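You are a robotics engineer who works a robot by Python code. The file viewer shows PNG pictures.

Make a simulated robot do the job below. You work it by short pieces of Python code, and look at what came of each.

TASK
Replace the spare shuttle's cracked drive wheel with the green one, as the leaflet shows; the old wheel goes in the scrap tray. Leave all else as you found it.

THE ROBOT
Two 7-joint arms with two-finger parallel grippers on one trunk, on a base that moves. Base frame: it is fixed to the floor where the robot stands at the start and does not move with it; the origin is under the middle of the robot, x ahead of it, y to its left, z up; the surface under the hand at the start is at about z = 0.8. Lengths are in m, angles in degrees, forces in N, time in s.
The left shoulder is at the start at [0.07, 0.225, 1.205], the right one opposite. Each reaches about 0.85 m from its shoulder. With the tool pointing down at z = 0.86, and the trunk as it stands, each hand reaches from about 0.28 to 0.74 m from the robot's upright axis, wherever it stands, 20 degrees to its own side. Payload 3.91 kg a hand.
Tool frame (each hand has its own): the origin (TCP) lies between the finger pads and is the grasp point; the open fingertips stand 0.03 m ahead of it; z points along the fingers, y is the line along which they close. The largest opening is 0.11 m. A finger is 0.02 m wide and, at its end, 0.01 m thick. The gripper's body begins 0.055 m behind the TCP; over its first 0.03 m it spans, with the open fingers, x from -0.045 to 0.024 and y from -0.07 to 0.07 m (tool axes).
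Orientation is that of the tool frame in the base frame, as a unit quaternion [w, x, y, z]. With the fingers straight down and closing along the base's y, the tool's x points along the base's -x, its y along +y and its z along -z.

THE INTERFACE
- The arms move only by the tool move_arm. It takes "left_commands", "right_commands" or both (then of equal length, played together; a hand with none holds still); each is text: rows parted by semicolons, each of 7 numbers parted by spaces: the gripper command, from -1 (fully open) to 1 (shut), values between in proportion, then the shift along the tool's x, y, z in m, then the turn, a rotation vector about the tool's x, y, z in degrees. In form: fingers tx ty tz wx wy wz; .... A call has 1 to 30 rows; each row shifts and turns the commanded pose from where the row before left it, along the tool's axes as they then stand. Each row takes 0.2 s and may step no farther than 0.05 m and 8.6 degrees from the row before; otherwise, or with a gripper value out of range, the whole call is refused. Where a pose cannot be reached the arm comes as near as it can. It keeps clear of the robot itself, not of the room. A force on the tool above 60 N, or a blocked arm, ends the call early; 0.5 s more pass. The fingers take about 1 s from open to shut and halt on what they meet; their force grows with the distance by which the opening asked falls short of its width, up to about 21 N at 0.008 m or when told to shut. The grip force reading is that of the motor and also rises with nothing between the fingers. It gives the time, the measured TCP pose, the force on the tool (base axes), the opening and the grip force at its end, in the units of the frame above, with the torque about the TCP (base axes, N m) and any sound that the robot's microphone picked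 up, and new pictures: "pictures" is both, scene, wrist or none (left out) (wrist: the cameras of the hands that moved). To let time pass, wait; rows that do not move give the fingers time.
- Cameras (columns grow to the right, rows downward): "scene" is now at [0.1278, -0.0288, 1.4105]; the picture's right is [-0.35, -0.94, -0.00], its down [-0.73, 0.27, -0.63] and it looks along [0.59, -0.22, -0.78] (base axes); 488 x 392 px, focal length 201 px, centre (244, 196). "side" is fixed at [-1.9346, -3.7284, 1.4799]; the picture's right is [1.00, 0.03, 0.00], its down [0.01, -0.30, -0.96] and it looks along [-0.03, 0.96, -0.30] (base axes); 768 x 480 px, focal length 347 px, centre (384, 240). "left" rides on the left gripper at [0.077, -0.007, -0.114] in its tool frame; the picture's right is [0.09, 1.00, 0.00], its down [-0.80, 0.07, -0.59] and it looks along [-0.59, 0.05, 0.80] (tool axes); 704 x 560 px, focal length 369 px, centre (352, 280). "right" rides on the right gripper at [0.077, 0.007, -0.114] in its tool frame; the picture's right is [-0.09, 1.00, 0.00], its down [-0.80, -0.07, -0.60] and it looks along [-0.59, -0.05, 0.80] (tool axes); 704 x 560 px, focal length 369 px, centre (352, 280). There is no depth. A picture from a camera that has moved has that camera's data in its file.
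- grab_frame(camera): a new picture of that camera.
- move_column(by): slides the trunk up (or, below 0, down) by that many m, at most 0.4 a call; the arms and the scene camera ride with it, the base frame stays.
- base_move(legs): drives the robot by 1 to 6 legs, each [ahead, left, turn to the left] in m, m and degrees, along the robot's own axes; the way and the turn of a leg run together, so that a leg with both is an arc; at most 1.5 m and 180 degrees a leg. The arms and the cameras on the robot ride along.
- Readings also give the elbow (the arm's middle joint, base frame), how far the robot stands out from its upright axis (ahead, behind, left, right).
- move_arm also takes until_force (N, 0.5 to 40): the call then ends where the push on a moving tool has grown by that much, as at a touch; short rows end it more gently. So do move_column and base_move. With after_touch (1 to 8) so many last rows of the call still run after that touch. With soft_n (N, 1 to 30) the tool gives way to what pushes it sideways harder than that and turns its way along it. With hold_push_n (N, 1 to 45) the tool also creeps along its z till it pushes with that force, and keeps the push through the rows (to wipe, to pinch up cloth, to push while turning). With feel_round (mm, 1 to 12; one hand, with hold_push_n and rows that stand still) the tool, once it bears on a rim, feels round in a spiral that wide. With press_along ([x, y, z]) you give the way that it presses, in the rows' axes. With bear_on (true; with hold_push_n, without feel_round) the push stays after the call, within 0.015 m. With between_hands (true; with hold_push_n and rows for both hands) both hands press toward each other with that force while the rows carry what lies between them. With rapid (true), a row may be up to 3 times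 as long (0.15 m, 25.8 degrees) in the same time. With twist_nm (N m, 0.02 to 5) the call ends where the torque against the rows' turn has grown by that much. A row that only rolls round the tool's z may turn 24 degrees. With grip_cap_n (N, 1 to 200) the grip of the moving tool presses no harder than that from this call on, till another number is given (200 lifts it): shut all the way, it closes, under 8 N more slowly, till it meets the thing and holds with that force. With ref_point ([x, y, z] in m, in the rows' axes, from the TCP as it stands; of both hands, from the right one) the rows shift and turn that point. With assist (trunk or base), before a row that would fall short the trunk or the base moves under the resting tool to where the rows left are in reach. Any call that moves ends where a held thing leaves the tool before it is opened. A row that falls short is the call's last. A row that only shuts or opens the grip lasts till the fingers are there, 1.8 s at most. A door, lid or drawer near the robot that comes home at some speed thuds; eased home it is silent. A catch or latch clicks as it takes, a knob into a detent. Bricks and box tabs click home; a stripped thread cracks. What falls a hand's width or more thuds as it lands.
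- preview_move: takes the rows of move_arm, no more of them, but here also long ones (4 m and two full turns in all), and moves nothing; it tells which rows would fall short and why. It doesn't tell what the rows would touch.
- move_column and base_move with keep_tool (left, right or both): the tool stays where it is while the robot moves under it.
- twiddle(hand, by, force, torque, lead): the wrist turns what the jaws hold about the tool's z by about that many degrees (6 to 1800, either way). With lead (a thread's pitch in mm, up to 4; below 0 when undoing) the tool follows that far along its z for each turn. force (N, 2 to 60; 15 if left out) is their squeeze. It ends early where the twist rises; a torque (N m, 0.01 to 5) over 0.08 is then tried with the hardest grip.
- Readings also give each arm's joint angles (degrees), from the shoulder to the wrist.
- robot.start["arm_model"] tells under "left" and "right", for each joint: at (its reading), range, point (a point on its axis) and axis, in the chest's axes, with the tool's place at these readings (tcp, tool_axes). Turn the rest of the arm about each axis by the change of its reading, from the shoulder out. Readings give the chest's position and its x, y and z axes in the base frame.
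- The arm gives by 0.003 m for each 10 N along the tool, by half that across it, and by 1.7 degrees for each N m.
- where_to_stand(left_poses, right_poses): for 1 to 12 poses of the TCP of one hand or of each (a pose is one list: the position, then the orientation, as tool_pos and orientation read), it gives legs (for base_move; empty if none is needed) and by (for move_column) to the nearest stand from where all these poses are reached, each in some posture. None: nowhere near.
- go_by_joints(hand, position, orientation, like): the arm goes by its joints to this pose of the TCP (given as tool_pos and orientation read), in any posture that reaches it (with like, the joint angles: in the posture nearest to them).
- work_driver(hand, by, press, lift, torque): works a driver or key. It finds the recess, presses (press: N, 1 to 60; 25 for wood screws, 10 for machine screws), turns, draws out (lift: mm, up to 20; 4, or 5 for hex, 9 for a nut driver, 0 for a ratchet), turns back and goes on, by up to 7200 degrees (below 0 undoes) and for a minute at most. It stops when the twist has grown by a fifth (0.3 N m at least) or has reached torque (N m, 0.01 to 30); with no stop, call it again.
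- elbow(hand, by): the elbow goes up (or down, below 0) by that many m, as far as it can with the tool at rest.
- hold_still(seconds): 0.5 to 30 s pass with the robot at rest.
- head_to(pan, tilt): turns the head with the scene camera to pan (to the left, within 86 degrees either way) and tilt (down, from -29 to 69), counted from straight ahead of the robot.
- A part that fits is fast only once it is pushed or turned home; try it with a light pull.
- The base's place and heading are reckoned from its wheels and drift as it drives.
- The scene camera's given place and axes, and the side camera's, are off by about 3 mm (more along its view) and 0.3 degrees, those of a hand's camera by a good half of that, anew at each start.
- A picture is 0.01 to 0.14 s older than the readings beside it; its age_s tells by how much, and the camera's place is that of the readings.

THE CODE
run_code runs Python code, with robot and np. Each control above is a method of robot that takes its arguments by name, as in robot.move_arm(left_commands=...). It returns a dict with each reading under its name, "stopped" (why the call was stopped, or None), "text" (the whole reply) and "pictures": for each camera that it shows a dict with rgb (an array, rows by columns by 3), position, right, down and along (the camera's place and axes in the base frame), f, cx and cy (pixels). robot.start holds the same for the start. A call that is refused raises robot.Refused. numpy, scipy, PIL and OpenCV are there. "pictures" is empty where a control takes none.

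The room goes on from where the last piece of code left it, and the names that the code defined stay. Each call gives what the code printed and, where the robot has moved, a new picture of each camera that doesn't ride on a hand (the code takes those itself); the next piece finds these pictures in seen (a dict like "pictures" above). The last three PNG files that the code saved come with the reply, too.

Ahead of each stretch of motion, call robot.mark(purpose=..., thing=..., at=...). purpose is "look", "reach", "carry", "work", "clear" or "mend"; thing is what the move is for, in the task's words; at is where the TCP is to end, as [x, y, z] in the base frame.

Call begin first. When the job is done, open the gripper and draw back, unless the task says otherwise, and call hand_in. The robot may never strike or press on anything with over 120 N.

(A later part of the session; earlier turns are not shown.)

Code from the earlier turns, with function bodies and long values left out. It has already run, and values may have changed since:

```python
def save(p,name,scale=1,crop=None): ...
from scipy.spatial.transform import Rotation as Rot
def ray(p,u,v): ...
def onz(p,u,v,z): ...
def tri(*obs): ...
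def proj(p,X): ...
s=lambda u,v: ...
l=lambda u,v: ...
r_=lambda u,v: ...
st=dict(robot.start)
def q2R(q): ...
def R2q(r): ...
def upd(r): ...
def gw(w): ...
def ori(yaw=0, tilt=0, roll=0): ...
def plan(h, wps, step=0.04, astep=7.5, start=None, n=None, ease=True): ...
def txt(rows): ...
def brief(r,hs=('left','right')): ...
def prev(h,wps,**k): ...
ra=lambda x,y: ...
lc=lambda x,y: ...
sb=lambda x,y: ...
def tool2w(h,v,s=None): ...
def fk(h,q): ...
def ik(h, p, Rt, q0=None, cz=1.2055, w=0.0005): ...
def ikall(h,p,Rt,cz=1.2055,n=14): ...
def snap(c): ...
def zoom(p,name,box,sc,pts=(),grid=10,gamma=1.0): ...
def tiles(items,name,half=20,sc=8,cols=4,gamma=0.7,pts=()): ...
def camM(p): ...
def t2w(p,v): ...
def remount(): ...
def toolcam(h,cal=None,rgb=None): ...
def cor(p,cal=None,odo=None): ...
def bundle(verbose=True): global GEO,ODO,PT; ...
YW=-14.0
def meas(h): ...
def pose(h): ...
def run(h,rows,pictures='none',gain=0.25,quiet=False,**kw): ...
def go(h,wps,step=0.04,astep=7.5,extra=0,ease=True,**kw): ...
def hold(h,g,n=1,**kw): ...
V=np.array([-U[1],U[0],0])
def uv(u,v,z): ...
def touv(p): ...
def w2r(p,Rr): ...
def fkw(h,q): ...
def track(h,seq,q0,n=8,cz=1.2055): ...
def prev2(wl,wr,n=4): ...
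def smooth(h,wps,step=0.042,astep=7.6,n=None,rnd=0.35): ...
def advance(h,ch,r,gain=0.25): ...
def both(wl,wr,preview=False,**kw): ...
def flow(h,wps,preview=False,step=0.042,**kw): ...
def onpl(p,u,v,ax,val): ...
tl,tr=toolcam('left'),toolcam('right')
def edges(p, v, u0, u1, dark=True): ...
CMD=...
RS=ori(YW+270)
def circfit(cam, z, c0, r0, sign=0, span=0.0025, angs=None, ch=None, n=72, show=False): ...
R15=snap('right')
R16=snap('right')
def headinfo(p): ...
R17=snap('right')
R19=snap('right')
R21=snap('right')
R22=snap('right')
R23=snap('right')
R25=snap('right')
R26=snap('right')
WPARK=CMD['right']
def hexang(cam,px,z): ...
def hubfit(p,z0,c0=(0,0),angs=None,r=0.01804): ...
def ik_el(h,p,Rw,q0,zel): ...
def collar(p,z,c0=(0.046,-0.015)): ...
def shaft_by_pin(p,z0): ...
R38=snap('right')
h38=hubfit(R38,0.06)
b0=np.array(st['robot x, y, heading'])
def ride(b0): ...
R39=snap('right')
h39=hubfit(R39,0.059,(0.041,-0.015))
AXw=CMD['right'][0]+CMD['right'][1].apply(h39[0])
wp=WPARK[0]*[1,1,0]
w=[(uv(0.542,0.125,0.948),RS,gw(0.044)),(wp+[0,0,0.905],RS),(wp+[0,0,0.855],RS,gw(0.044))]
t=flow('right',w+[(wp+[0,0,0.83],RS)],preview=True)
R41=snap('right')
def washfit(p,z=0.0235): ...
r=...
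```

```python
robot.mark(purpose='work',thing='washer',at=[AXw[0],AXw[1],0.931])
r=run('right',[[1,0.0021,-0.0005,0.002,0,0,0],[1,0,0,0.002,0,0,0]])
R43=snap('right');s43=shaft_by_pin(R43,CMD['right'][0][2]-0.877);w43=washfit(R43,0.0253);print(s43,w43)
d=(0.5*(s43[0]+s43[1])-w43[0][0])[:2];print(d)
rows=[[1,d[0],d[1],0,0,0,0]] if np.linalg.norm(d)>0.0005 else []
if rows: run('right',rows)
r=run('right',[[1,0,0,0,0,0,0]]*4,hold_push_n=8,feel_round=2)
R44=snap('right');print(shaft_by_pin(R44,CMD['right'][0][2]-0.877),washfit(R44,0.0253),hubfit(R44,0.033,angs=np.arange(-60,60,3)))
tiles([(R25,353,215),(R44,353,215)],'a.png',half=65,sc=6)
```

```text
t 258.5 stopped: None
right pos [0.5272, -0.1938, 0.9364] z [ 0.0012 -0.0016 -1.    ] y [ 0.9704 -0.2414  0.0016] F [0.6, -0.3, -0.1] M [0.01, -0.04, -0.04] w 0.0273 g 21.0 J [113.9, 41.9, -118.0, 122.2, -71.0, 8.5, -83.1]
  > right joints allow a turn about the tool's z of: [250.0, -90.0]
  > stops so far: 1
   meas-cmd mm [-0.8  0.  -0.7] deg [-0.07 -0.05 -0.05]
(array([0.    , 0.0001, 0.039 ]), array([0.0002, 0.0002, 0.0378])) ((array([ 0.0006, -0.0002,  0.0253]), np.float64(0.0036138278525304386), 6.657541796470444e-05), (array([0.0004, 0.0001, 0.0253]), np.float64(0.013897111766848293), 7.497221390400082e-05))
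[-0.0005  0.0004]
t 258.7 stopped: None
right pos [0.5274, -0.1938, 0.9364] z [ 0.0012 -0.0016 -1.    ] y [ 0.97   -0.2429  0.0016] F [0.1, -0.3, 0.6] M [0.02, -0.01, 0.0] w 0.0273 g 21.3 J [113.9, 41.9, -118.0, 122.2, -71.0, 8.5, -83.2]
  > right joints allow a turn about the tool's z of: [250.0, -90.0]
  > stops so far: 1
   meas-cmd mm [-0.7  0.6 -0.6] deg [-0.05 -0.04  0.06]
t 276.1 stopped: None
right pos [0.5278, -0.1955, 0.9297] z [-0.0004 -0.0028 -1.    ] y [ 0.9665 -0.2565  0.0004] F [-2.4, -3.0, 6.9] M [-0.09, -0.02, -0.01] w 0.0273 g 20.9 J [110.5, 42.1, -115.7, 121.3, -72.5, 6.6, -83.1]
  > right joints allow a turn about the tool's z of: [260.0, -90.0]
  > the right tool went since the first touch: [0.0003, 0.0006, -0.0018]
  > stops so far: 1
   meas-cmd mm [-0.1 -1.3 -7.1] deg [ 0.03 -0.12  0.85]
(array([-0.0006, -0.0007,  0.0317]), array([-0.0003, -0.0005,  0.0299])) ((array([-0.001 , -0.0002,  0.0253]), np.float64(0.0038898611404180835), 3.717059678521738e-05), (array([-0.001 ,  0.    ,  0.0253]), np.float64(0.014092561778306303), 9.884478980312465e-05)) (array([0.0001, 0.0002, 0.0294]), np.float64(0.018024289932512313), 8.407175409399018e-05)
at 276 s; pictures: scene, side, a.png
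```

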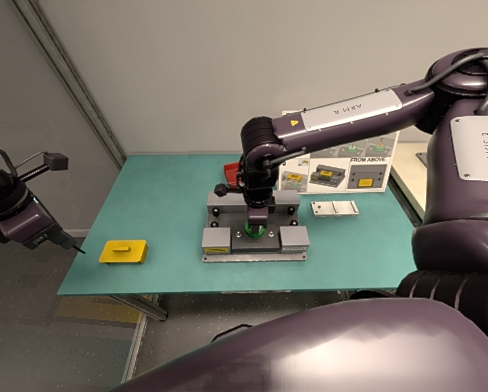

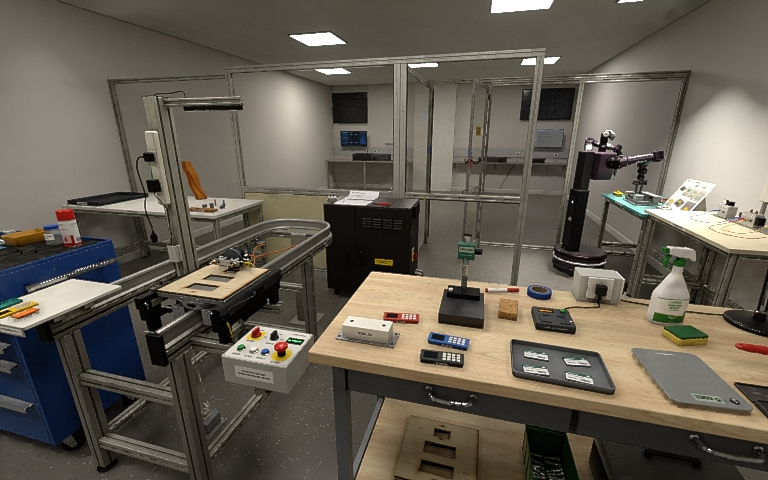

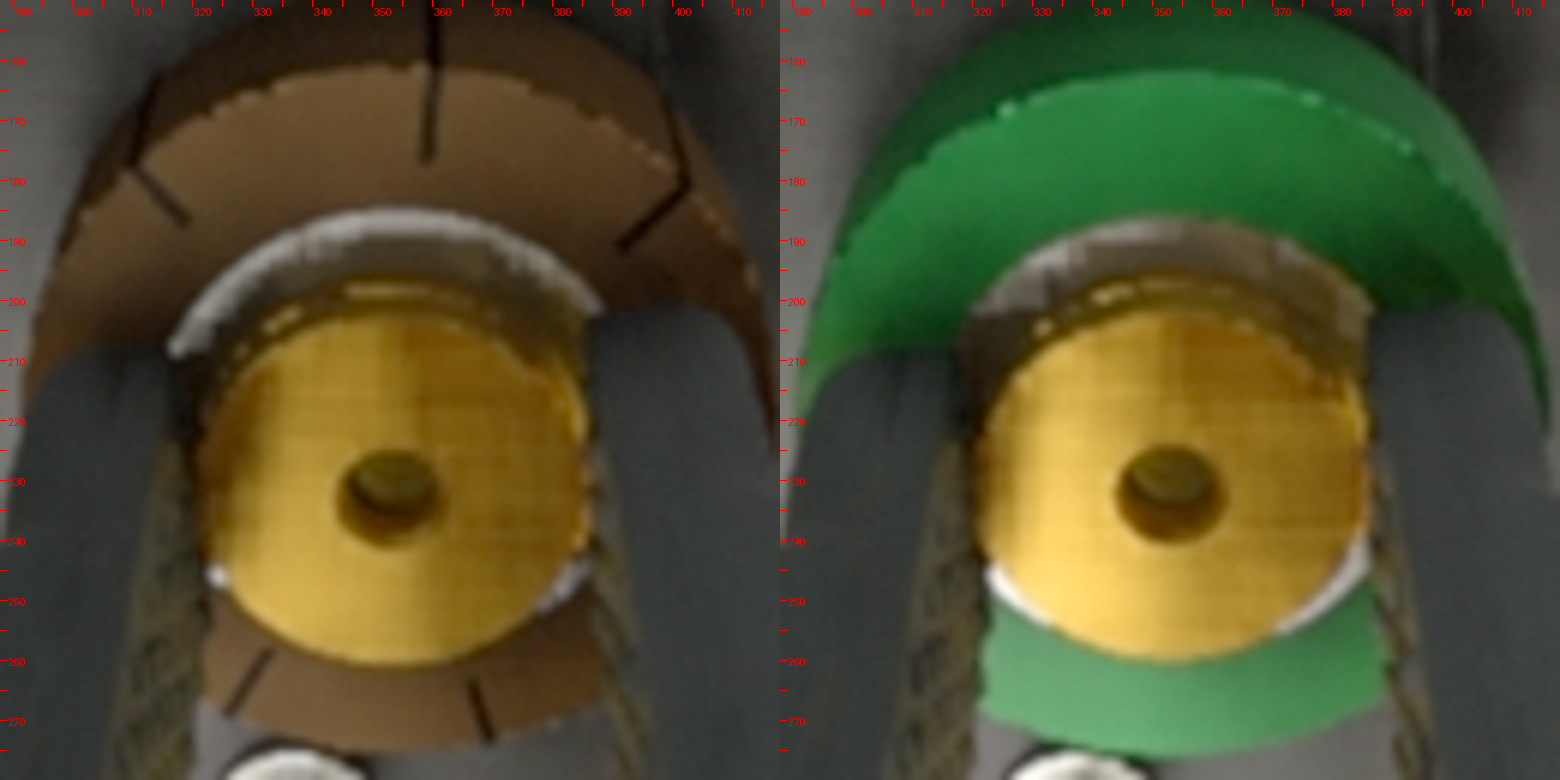

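```python
robot.mark(purpose='clear',thing='washer',at=(CMD['right'][0]+[0,0,0.025]).tolist())
r=run('right',[[gw(0.038),0,0,0,0,0,0],[gw(0.038),0,0,-0.008,0,0,0],[gw(0.038),0,0,-0.017,0,0,0]])
R45=snap('right')
for p in(R23,R45):
    t=toolcam('right',rgb=p['rgb']);h=hubfit(p,0.0553,angs=np.arange(-100,100,4));z=h[0][2]-0.008
    print('hub',h,'\n  washer',circfit(t,z,h[0],0.0139,span=0.0015,angs=np.arange(100,260,4)),'hole',circfit(t,z,h[0],0.0038,span=0.0015,ch=(1,1,0)))
AXw2=CMD['right'][0]+CMD['right'][1].apply(h[0]);print(AXw2)
tiles([(R23,355,200),(R45,353,200)],'a.png',half=55,sc=7)
```

```text
t 277.6 stopped: None
right pos [0.528, -0.1938, 0.9514] z [ 0.  0. -1.] y [ 0.9707 -0.2402  0.    ] F [-0.4, -0.3, 0.6] M [0.03, 0.05, -0.01] w 0.0383 g 0.1 J [115.4, 42.3, -116.6, 122.5, -72.5, 10.6, -83.2]
  > right joints allow a turn about the tool's z of: [250.0, -90.0]
  > stops so far: 1
   meas-cmd mm [ 0.2  1.6 -3.3] deg [ 0.02  0.16 -0.96]
hub (array([0.0012, 0.0016, 0.0552]), np.float64(0.01804194336713697), 5.3804691439696475e-05) 
  washer (array([0.0027, 0.0007, 0.0472]), np.float64(0.015131627800087729), 0.00010685697393068849) hole (array([0.0011, 0.0017, 0.0472]), np.float64(0.0038357722826440946), 7.704996840056204e-05)
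hub (array([-0.0014, -0.0004,  0.0542]), np.float64(0.018037469016434785), 5.849664643003093e-05) 
  washer (array([ 0.002 , -0.0001,  0.0462]), np.float64(0.017175805183931546), 5.438097268792297e-05) hole (array([-0.0007, -0.0001,  0.0462]), np.float64(0.0038149047099291056), 5.8830759688582174e-05)
[ 0.5271 -0.1964  0.8997]
at 278 s; pictures: scene, side, a.png
```

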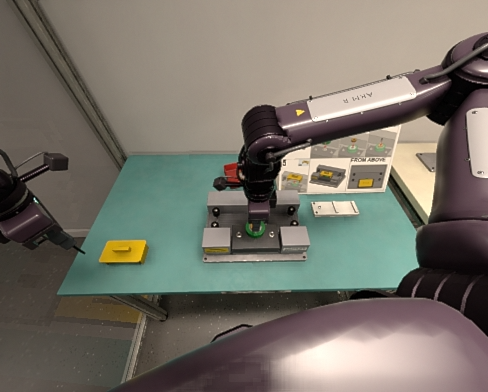

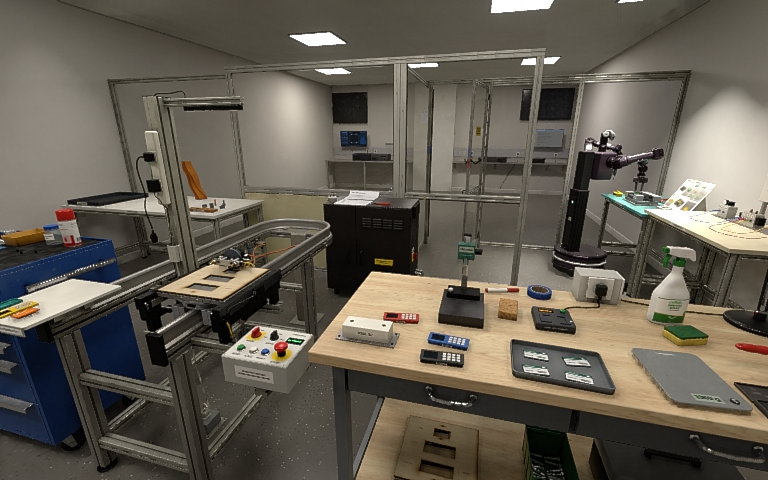

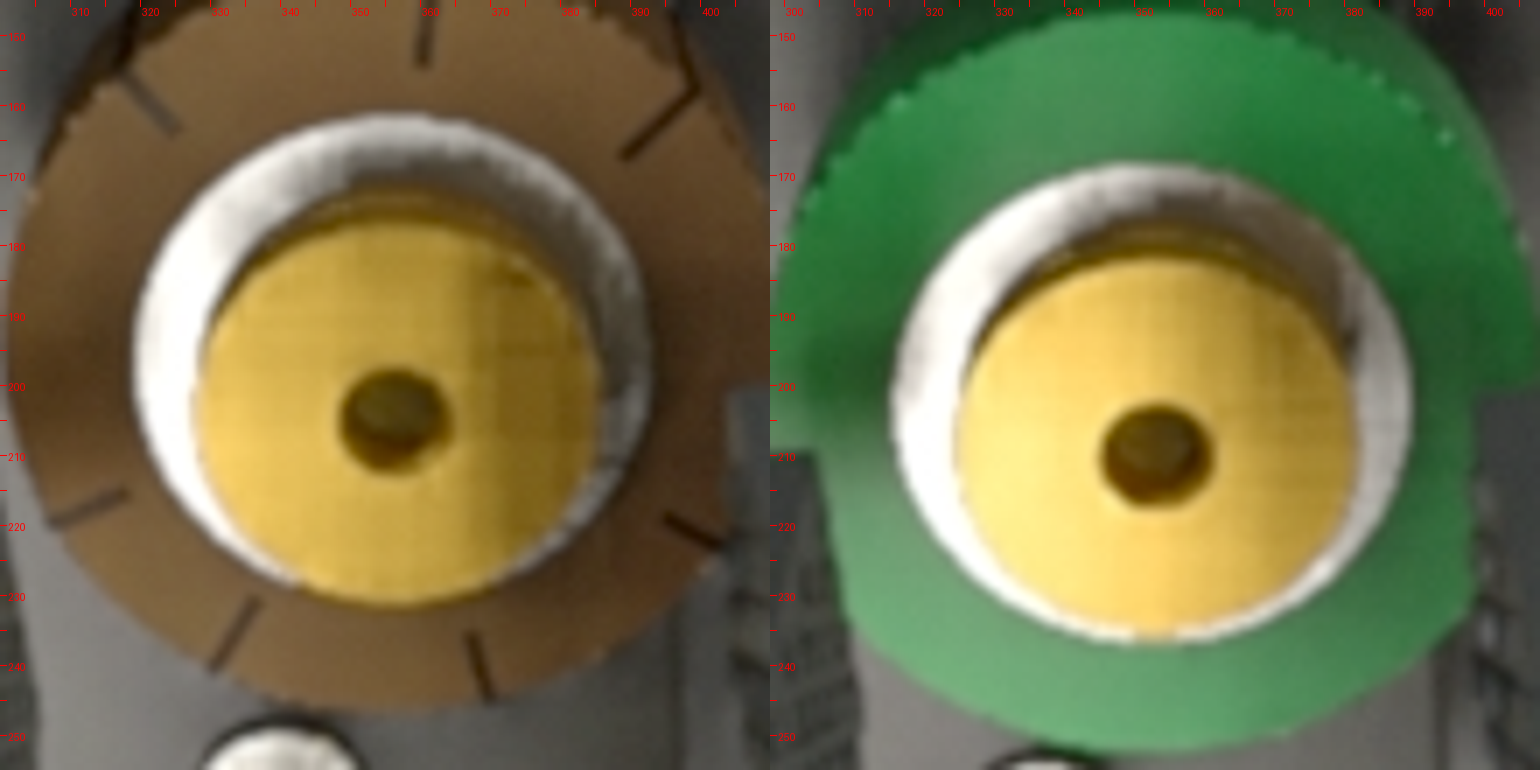

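```python
t22=toolcam('right',rgb=R22['rgb']);sp=t2w(R22,onz(t22,352.8,200.2,0.051));print(sp)
RH2=ori(YW+250);s0=sp*[1,1,0]
robot.mark(purpose='reach',thing='wheel screw',at=[sp[0],sp[1],0.8505])
p0,R0=CMD['right']
w=[(p0+[0,0,0.004]-0.02*V,RS,gw(0.03)),(s0+0.025*V+[0,0,0.945],RH2,gw(0.022)),(s0+[0,0,0.905],RH2),(s0+[0,0,0.868],RH2,gw(0.02))]
t=flow('right',w,preview=True)
if 'every' in t:
    r=flow('right',w)
    R46=snap('right');t46=toolcam('right',rgb=R46['rgb'])
    def restz(p,z):
        t=toolcam('right',rgb=p['rgb']);pts=[circfit(t,z,c0,0.004,span=0.003,ch=(1,1,1))[0] for c0 in([0.007,-0.024],[0.0207,0.0138])]
        pts=[circfit(t,z,c0,0.004,span=0.0015,ch=(1,1,1))[0] for c0 in pts]
        return pts,(z+0.114)*0.040/np.linalg.norm(pts[0]-pts[1])-0.114
    print(restz(R46,0.052),restz(R22,0.0605))
    zoom(R46,'a.png',(290,140,410,260),8,gamma=0.8)
```

```text
[ 0.5911 -0.4578  0.8256]
11 every row is in reach
t 281.3 stopped: None
right pos [0.5948, -0.456, 0.865] z [ 0.0043  0.0046 -1.    ] y [ 0.836  -0.5488  0.0011] F [0.6, -0.1, 0.5] M [-0.03, 0.0, 0.0] w 0.0201 g 0.2 J [109.8, 71.9, -128.3, 97.1, -69.5, 3.7, -117.5]
  > right joints allow a turn about the tool's z of: [290.0, -50.0]
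  > stops so far: 1
   meas-cmd mm [ 3.7  1.8 -3. ] deg [-0.06  0.36 -0.72]
([array([ 0.0037, -0.0265,  0.052 ]), array([0.021, 0.016, 0.052])], np.float64(0.030844006714727215)) ([array([ 0.0071, -0.0242,  0.0605]), array([0.0207, 0.0133, 0.0605])], np.float64(0.06088461087301812))
at 281 s; pictures: scene, side, a.png
```

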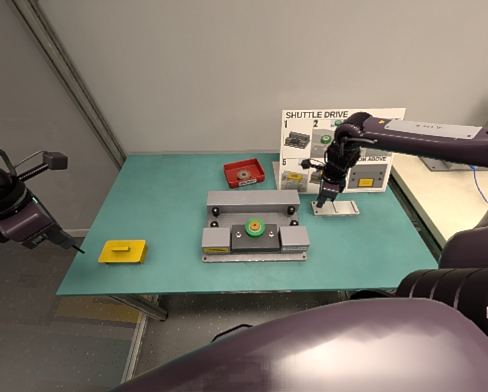

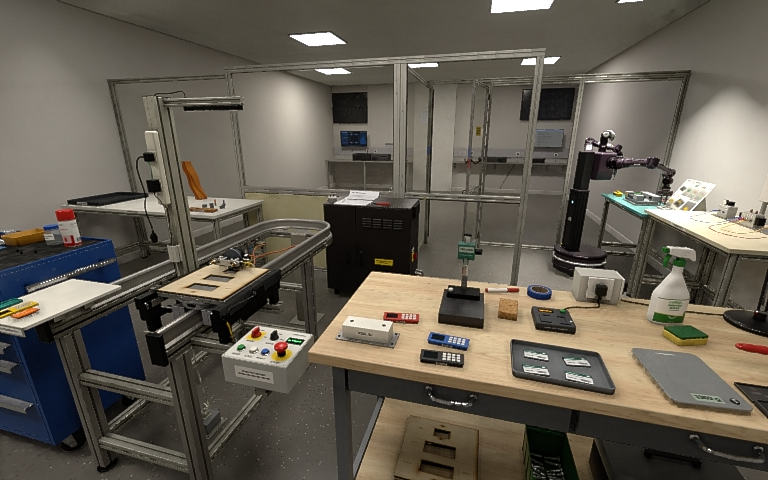

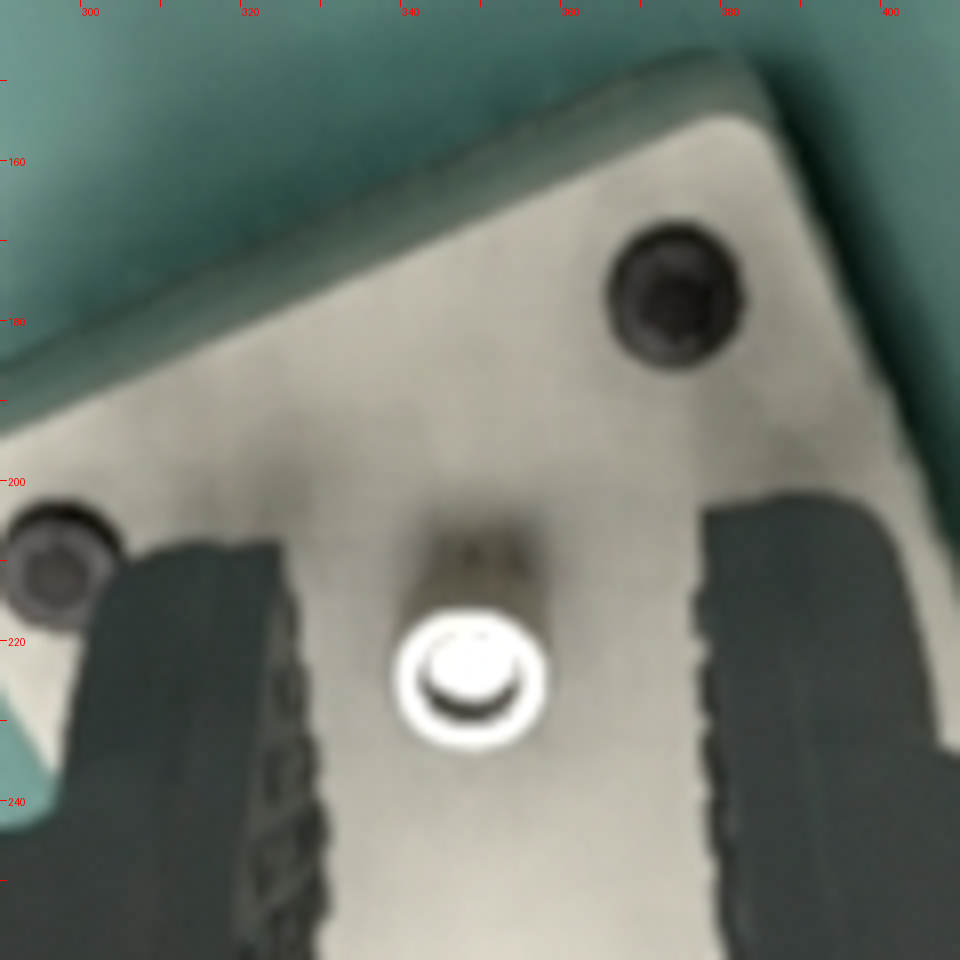

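```python
pm,Rm=meas('right');CMD['right']=(0.3*CMD['right'][0]+0.7*pm,Rot.concatenate([CMD['right'][1],Rm]).mean(weights=[.3,.7]))
z=0.05;dd=np.linalg.norm(onz(tr,297.7,211,z)-onz(tr,374.5,177,z));zs=(z+0.114)*0.040/dd-0.114;print('rest screws z',zs,pm[2]-0.816)
zh=0.5*(zs+pm[2]-0.816)-0.0095
hd=onz(tr,348.9,224.9,zh);print(hd)
dz=zh-0.0248
r=run('right',[[gw(0.02),hd[0],hd[1],dz*0.3,0,0,0],[gw(0.018),0,0,dz*0.45,0,0,0],[gw(0.016),0,0,dz*0.25,0,0,0]],until_force=4)
R47=snap('right');tiles([(R21,353,215),(R47,353,215)],'a.png',half=65,sc=6)
```

```text
rest screws z 0.04791836742552426 0.049000000000000044
[-0.0045 -0.0024  0.039 ]
t 282.6 stopped: None
right pos [0.5908, -0.4569, 0.8512] z [ 0.0016  0.0054 -1.    ] y [ 0.836  -0.5488 -0.0016] F [0.2, 0.0, 0.0] M [-0.03, -0.02, 0.02] w 0.0162 g 0.1 J [107.8, 72.0, -128.8, 96.8, -67.3, 3.1, -117.9]
  > right joints allow a turn about the tool's z of: [290.0, -50.0]
  > stops so far: 1
   meas-cmd mm [ 1.2  1.9 -0.3] deg [ 0.14  0.03 -0.16]
at 283 s; pictures: scene, side, a.png
```

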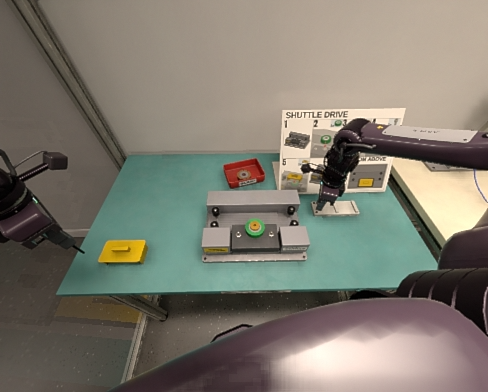

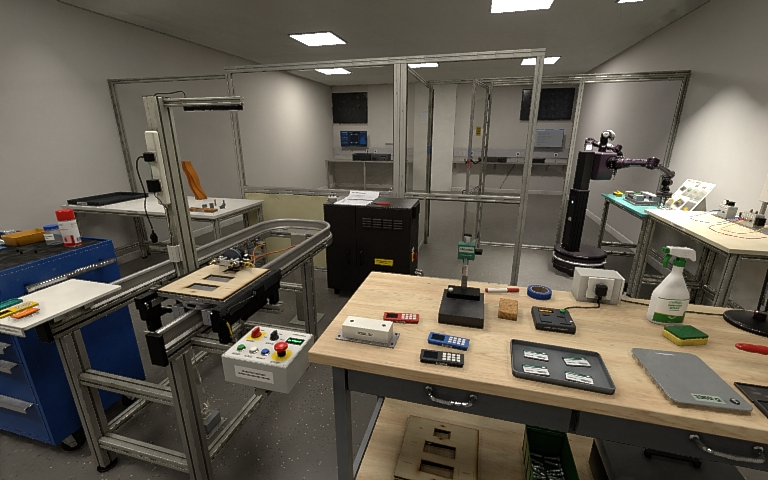

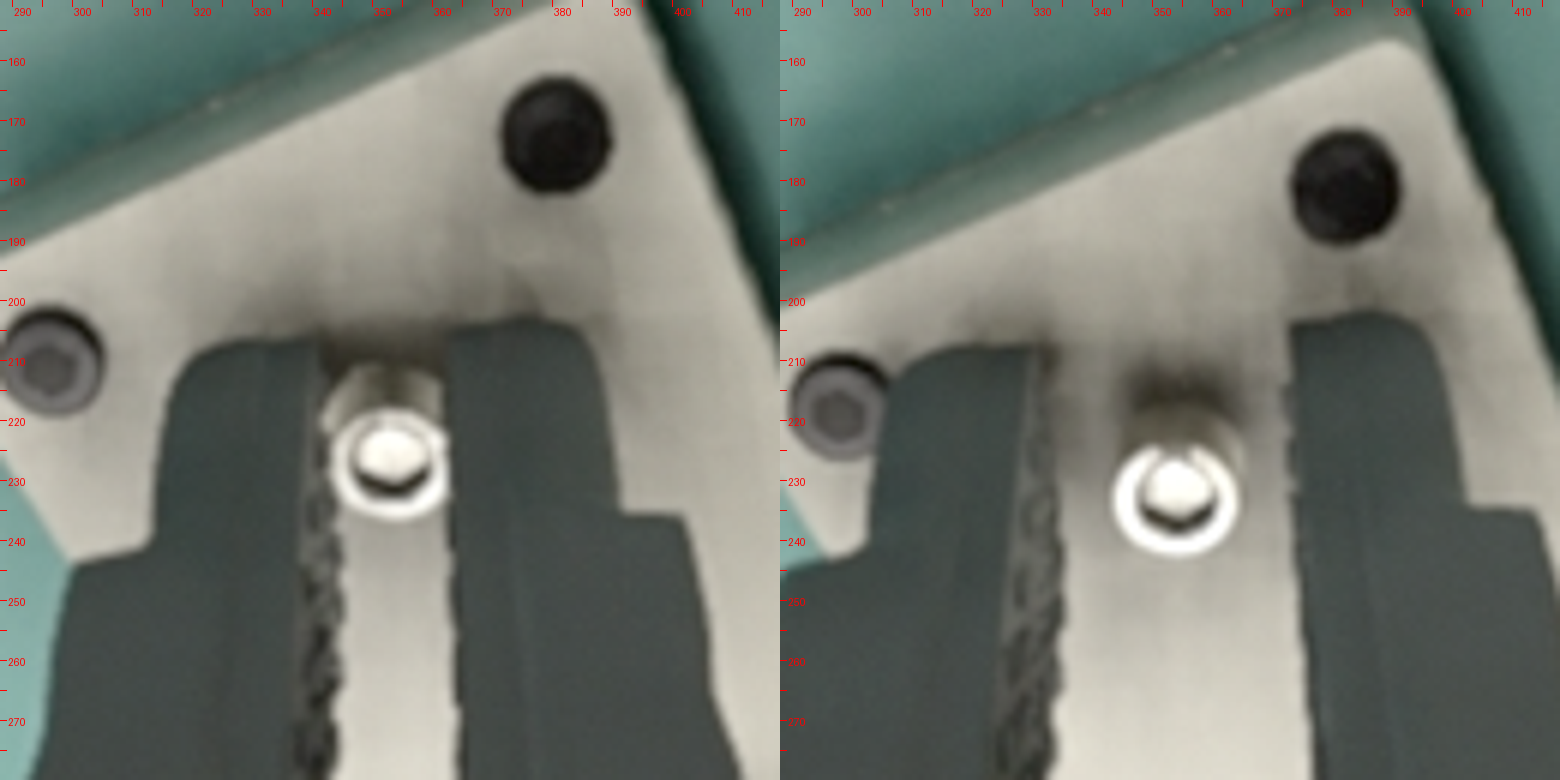

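```python
hd=onz(tr,354,233.2,0.0245);print(hd)
r=run('right',[[gw(0.014),hd[0],hd[1]*0.5,0,0,0,0],[1,0,0,0,0,0,0],[1,0,0,0,0,0,0]])
R48=snap('right')
robot.mark(purpose='carry',thing='wheel screw',at=[AXw2[0],AXw2[1],0.942])
p0,R0=CMD['right']
if 0.006<st['right_gripper_width']<0.01: r=go('right',[(p0+[0,0,0.024],R0)],step=0.008,ease=False,until_force=8)
R49=snap('right');tiles([(R19,353,217),(R48,353,217),(R49,353,217)],'a.png',half=30,sc=9)
```

```text
[-0.001   0.0003  0.0245]
t 283.7 stopped: None
right pos [0.5903, -0.4571, 0.8515] z [ 0.0024  0.0081 -1.    ] y [ 0.8369 -0.5473 -0.0024] F [0.2, 0.0, 1.5] M [-0.03, 0.0, 0.02] w 0.0077 g 20.9 J [107.9, 72.1, -128.8, 96.8, -67.4, 3.1, -117.9]
  > right joints allow a turn about the tool's z of: [290.0, -50.0]
  > stops so far: 1
   meas-cmd mm [0.9 2.1 0.1] deg [ 0.15  0.18 -0.22]
t 285.2 stopped: None
right pos [0.5888, -0.4573, 0.8727] z [ 0.0024  0.0081 -1.    ] y [ 0.8369 -0.5473 -0.0024] F [-0.5, 0.0, 0.4] M [0.01, 0.0, 0.02] w 0.0076 g 21.6 J [110.7, 73.5, -127.1, 98.1, -71.8, 3.6, -118.1]
  > right joints allow a turn about the tool's z of: [290.0, -50.0]
  > stops so far: 1
   meas-cmd mm [-0.8  1.4 -2.7] deg [ 0.11  0.14 -0.17]
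at 285 s; pictures: scene, side, a.png
```

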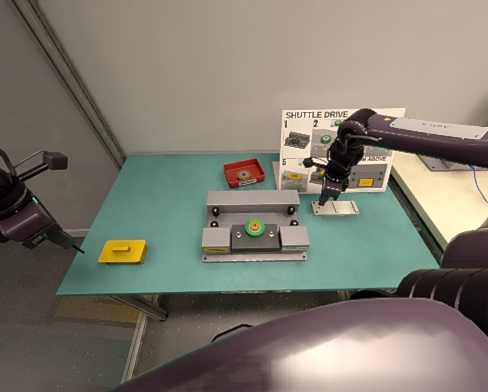

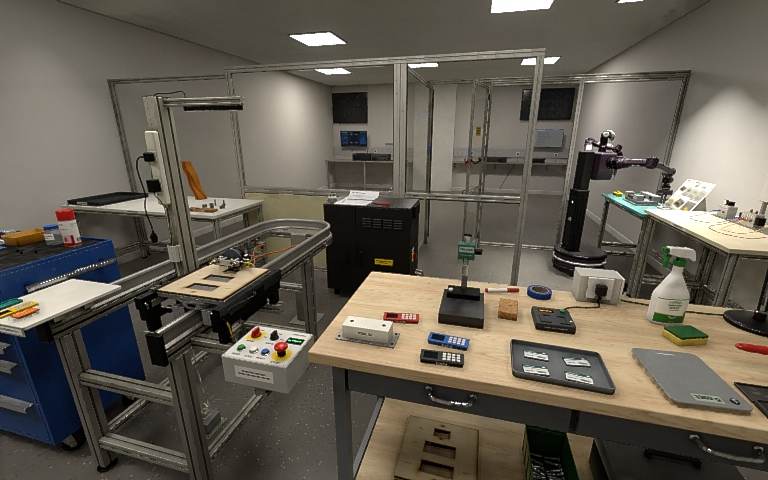

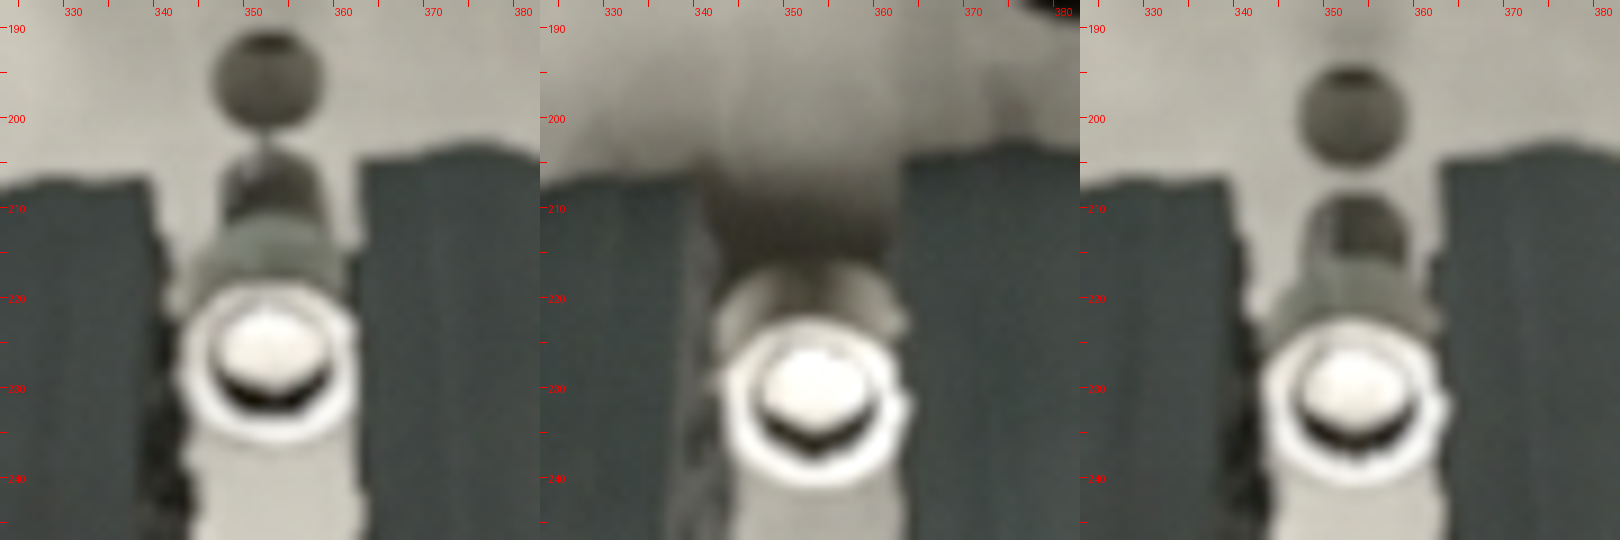

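```python
p0,R0=CMD['right'];a=AXw2*[1,1,0]
r=flow('right',[(p0+[0,0,0.05],R0),(p0*[1,1,0]+0.04*V+[0,0,0.965],R0),(a-0.02*V+[0,0,0.972],RS),(a+[0,0,0.96],RS)])
R50=snap('right');t50=toolcam('right',rgb=R50['rgb'])
h50=hubfit(R50,0.062,angs=np.arange(-90,90,3));s50=shaft_by_pin(R50,CMD['right'][0][2]-0.877);print(h50,s50)
print('hole',circfit(t50,h50[0][2]-0.008,h50[0],0.0038,span=0.0015,ch=(1,1,0),angs=np.arange(-110,110,5)))
print('head',onz(tr,353.5,231.5,0.0245),'tip',onz(tr,353.7,213,0.0435))
zoom(R50,'a.png',(305,155,405,255),9,gamma=0.8)
```

```text
t 288.6 stopped: None
right pos [0.5282, -0.1968, 0.9572] z [ 0.0012 -0.0016 -1.    ] y [ 0.97   -0.2429  0.0016] F [-0.2, -0.5, 0.7] M [-0.02, 0.0, 0.02] w 0.0076 g 21.3 J [116.5, 42.5, -116.7, 122.6, -72.8, 11.6, -83.3]
  > right joints allow a turn about the tool's z of: [250.0, -90.0]
  > stops so far: 1
   meas-cmd mm [ 1.1 -0.4 -2.8] deg [-0.09 -0.07  0.06]
(array([ 0.0007, -0.0016,  0.0596]), np.float64(0.018039536143422644), 8.179831196865675e-05) (array([ 0.0007, -0.0017,  0.0613]), array([ 0.001 , -0.0015,  0.0591]))
hole (array([ 0.0016, -0.0014,  0.0516]), np.float64(0.003890922782459611), 5.293049621857846e-05)
head [-0.0001  0.0001  0.0245] tip [-0.0008  0.0002  0.0435]
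at 289 s; pictures: scene, side, a.png
```

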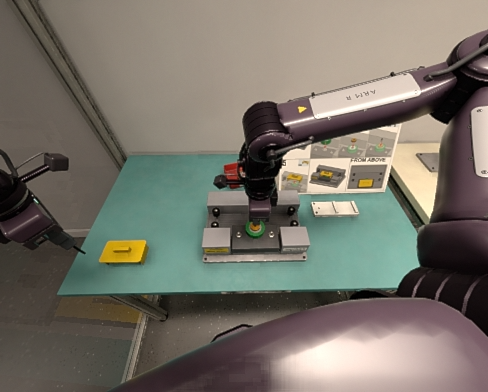

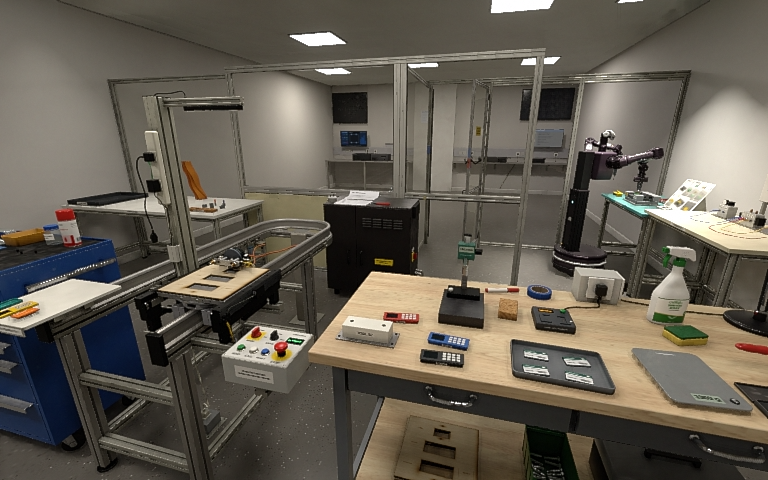

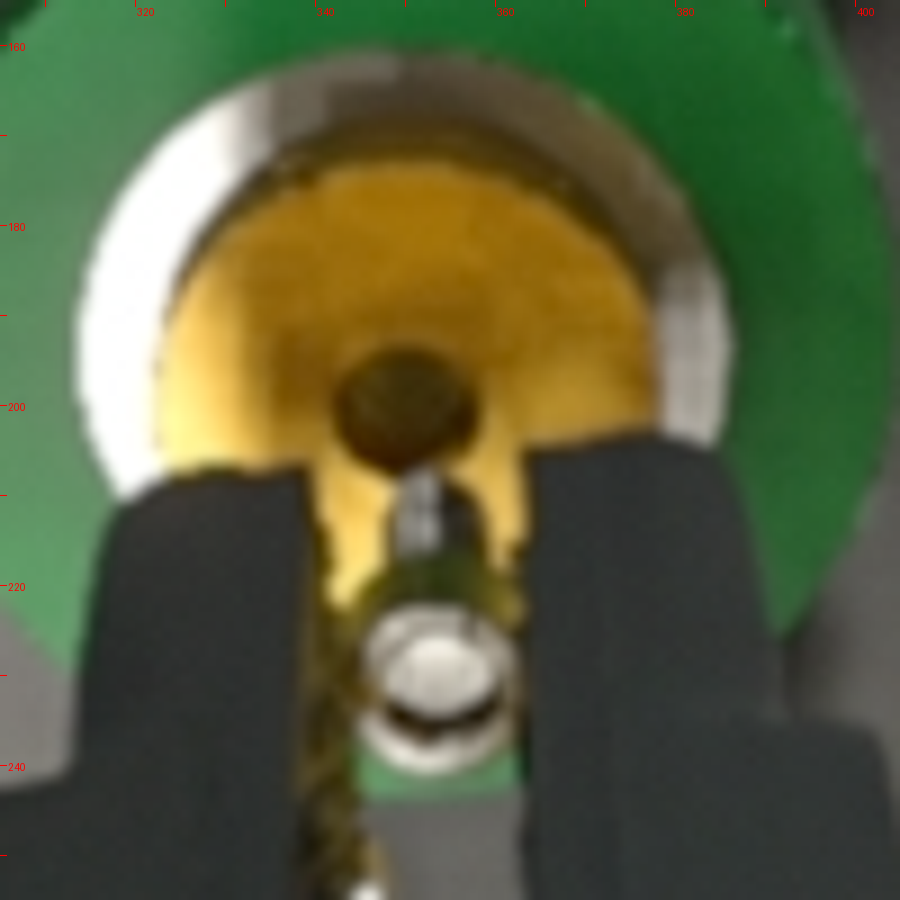

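```python
robot.mark(purpose='work',thing='wheel screw',at=[AXw2[0],AXw2[1],0.938])
r=run('right',[[1,0.0017,-0.0017,0.003,0,0,0],[1,0,0,0.003,0,0,0]])
R51=snap('right');h51=hubfit(R51,0.054,angs=np.arange(-90,90,3));s51=shaft_by_pin(R51,h51[0][2]+0.021);print(h51,s51)
d=0.5*(h51[0]+s51[0])[:2]+[0.0003,0]-[-0.0006,0.0002];print(d)
if np.linalg.norm(d)<0.0004: d=d*0
r=run('right',[[1,d[0],d[1],0.001,0,0,0]]+[[1,0,0,0.002,0,0,0]]*8,until_force=3)
R52=snap('right');h52=hubfit(R52,0.043,angs=np.arange(-75,75,3));print(h52,shaft_by_pin(R52,h52[0][2]+0.021))
print('at coming free',hubfit(R17,0.047,angs=np.arange(-75,75,3)),'before that',hubfit(R16,0.044,angs=np.arange(-75,75,3)))
tiles([(R51,353,210),(R52,353,210)],'a.png',half=50,sc=8)
```

```text
t 289.3 stopped: None
right pos [0.5281, -0.1938, 0.9524] z [ 0.0012 -0.0016 -1.    ] y [ 0.97   -0.2429  0.0016] F [-0.4, 0.2, 0.1] M [0.0, -0.01, 0.0] w 0.0076 g 20.9 J [115.8, 42.1, -116.8, 122.8, -72.4, 10.8, -82.6]
  > right joints allow a turn about the tool's z of: [250.0, -90.0]
  > stops so far: 1
   meas-cmd mm [ 2.   0.7 -0.9] deg [-0.07 -0.05  0.04]
(array([-0.0012,  0.0008,  0.0559]), np.float64(0.018034003391773704), 5.430501256299333e-05) (array([-0.0008,  0.0008,  0.0559]), array([-0.0005,  0.001 ,  0.0541]))
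[-0.0001  0.0006]
t 291.2 stopped: stopped in row 7 (right hand): the force on the tool changed by as much as was asked; the commanded pose now lies on the row's line, as far along as the tool got
right pos [0.5278, -0.1928, 0.9431] z [ 0.0028 -0.0003 -1.    ] y [ 0.97   -0.2429  0.0028] F [1.7, 0.4, -0.8] M [0.03, -0.04, -0.02] w 0.0078 g 21.2 J [114.4, 41.9, -117.5, 122.3, -71.5, 9.2, -83.0]
  > right joints allow a turn about the tool's z of: [250.0, -90.0]
  > stops so far: 1
  > stopped in row 7 (right hand): the force on the tool changed by as much as was asked; the commanded pose now lies on the row's line, as far along as the tool got
   meas-cmd mm [0.6 1.7 7. ] deg [-0.12  0.05  0.03]
(array([-0.0017, -0.0003,  0.0445]), np.float64(0.01802498419099116), 4.4860650125476756e-05) (array([-0.0015, -0.0003,  0.0445]), array([-0.0013, -0.0002,  0.0437]))
at coming free (array([-0.0006,  0.0001,  0.0504]), np.float64(0.018040706025674407), 4.809985581509177e-05) before that (array([-0.0004, -0.    ,  0.045 ]), np.float64(0.01804035385456633), 4.667974295190225e-05)
at 291 s; pictures: scene, side, a.png
```

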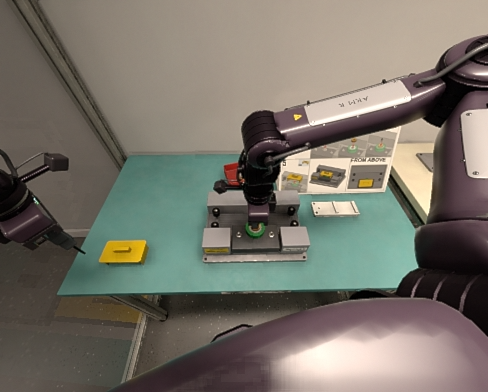

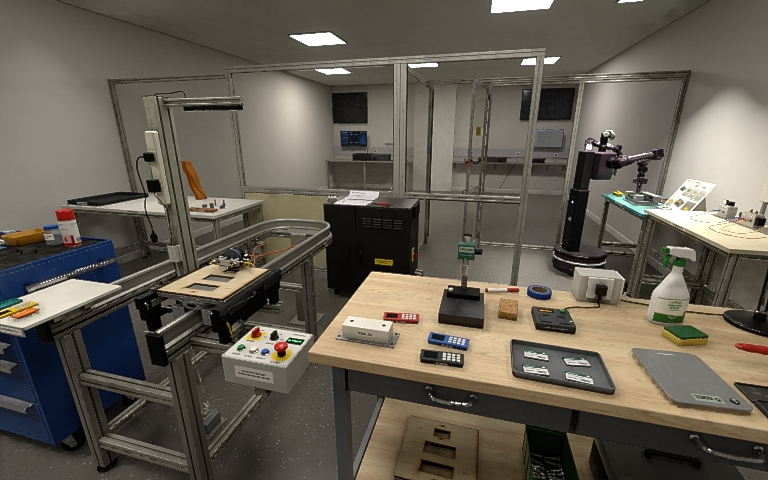

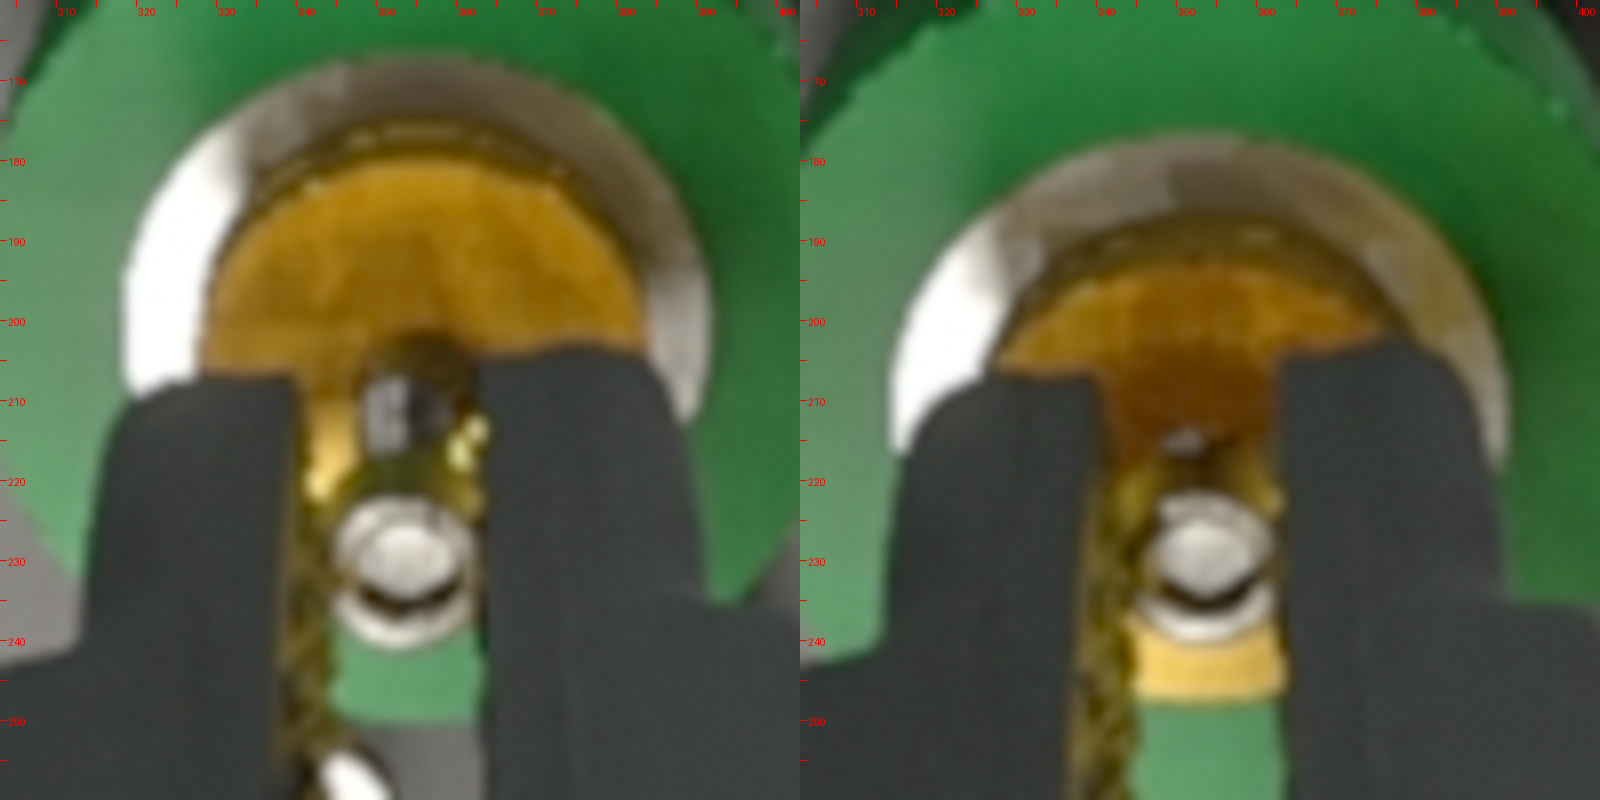

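```python
r=run('right',[[1,-0.0007,0,0,0,0,0]]+[[1,0,0,0,0,0,20]]*9+[[1,0,0,0,0,0,0]],hold_push_n=4)
R53=snap('right');h53=hubfit(R53,0.043,angs=np.arange(-75,75,3));print(h53)
tiles([(R52,353,210),(R53,353,210)],'a.png',half=50,sc=8)
```

```text
t 293.7 stopped: None
right pos [0.5272, -0.1951, 0.9417] z [ 0.0018 -0.0088 -1.    ] y [-0.97    0.2429 -0.0038] F [0.3, -2.2, 3.8] M [-0.06, -0.03, 0.03] w 0.0081 g 20.9 J [99.3, 45.2, -100.1, 120.6, -84.1, 3.5, 94.3]
  > right joints allow a turn about the tool's z of: [70.0, -270.0]
  > stops so far: 1
   meas-cmd mm [-0.4 -1.6 -1.4] deg [ 0.06  0.48 -0.  ]
(array([-0.0016,  0.0002,  0.0447]), np.float64(0.018040773997457536), 4.062484144897599e-05)
at 294 s; pictures: scene, side, a.png
```

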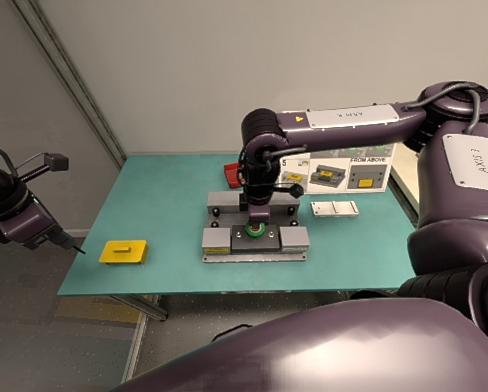

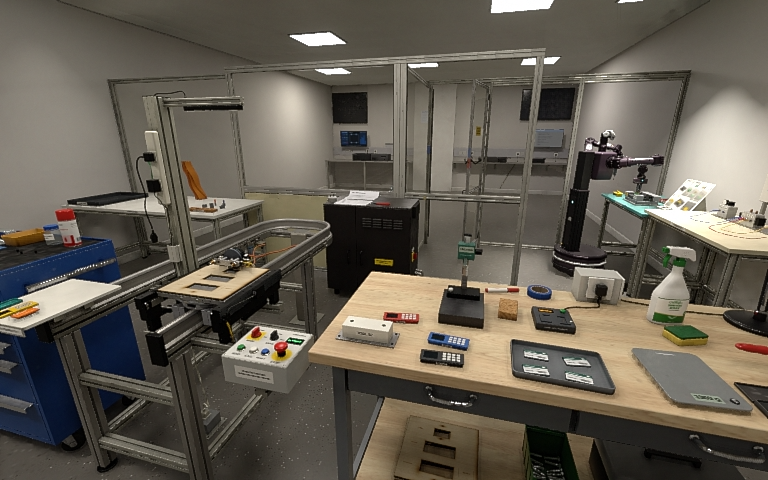

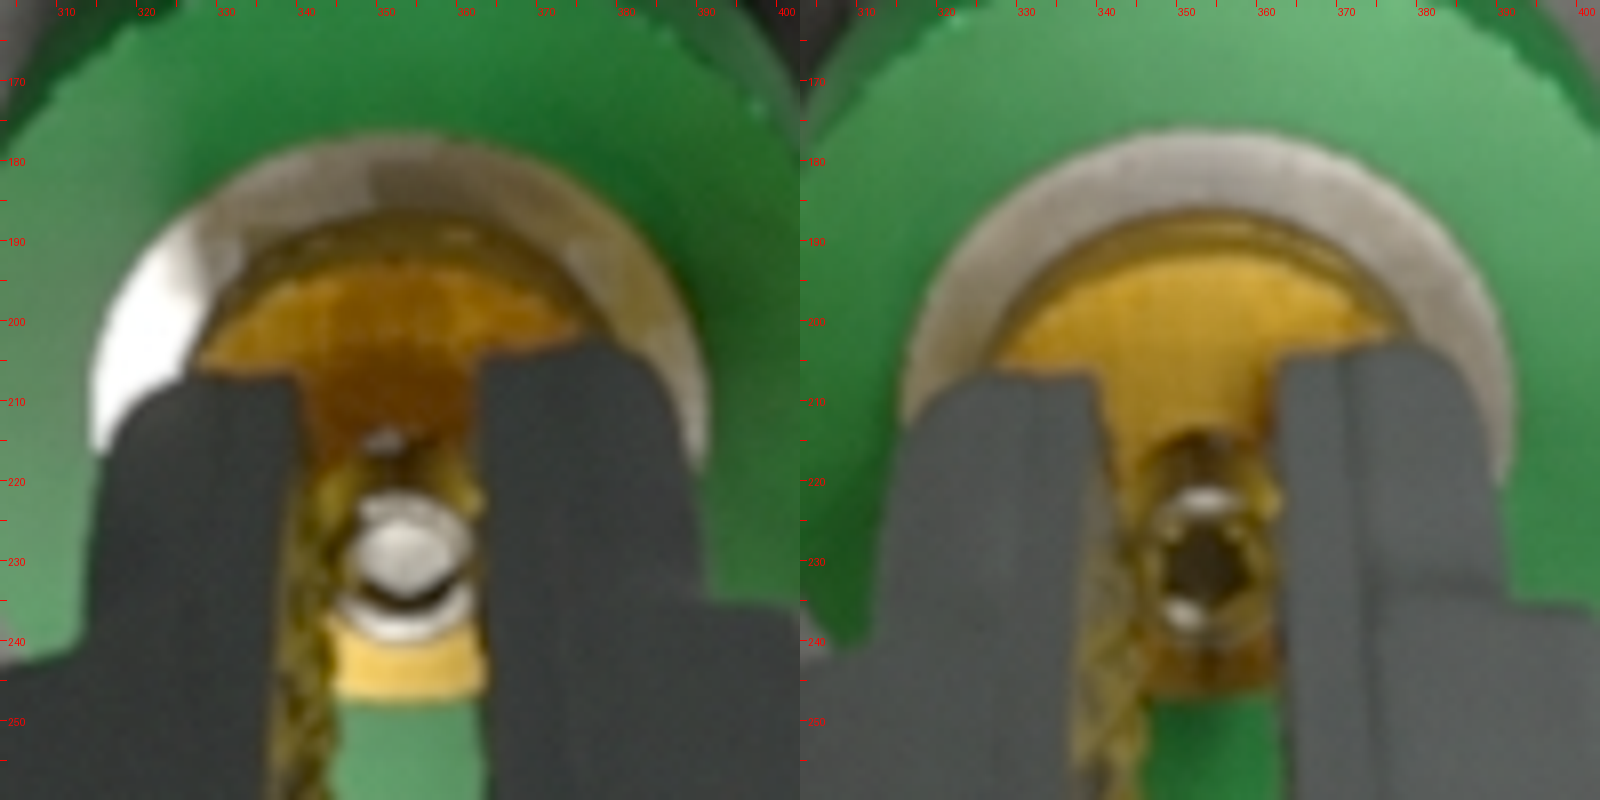

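```python
r=upd(robot.twiddle(hand='right',by=1500,lead=0.9));brief(r,('right',));CMD['right']=meas('right')
R54=snap('right');h54=hubfit(R54,0.042,angs=np.arange(-75,75,3));print(h54)
tiles([(R15,353,210),(R54,353,210)],'a.png',half=50,sc=8)
```

```text
t 360.2 stopped: None
right pos [0.5275, -0.1939, 0.9404] z [-0.0078 -0.0017 -1.    ] y [-0.4255  0.905   0.0017] F [0.2, 0.2, -0.5] M [-0.01, 0.02, -0.02] w 0.0151 g 0.1 J [99.1, 45.3, -99.8, 120.3, -84.0, 4.0, 144.8]
  > stops so far: 1
  > fingers rolled: 1130.0
  > strokes: 7
(array([ 0.0001, -0.0006,  0.0431]), np.float64(0.018035878393207087), 4.203621394106155e-05)
at 360 s; pictures: scene, side, a.png
```

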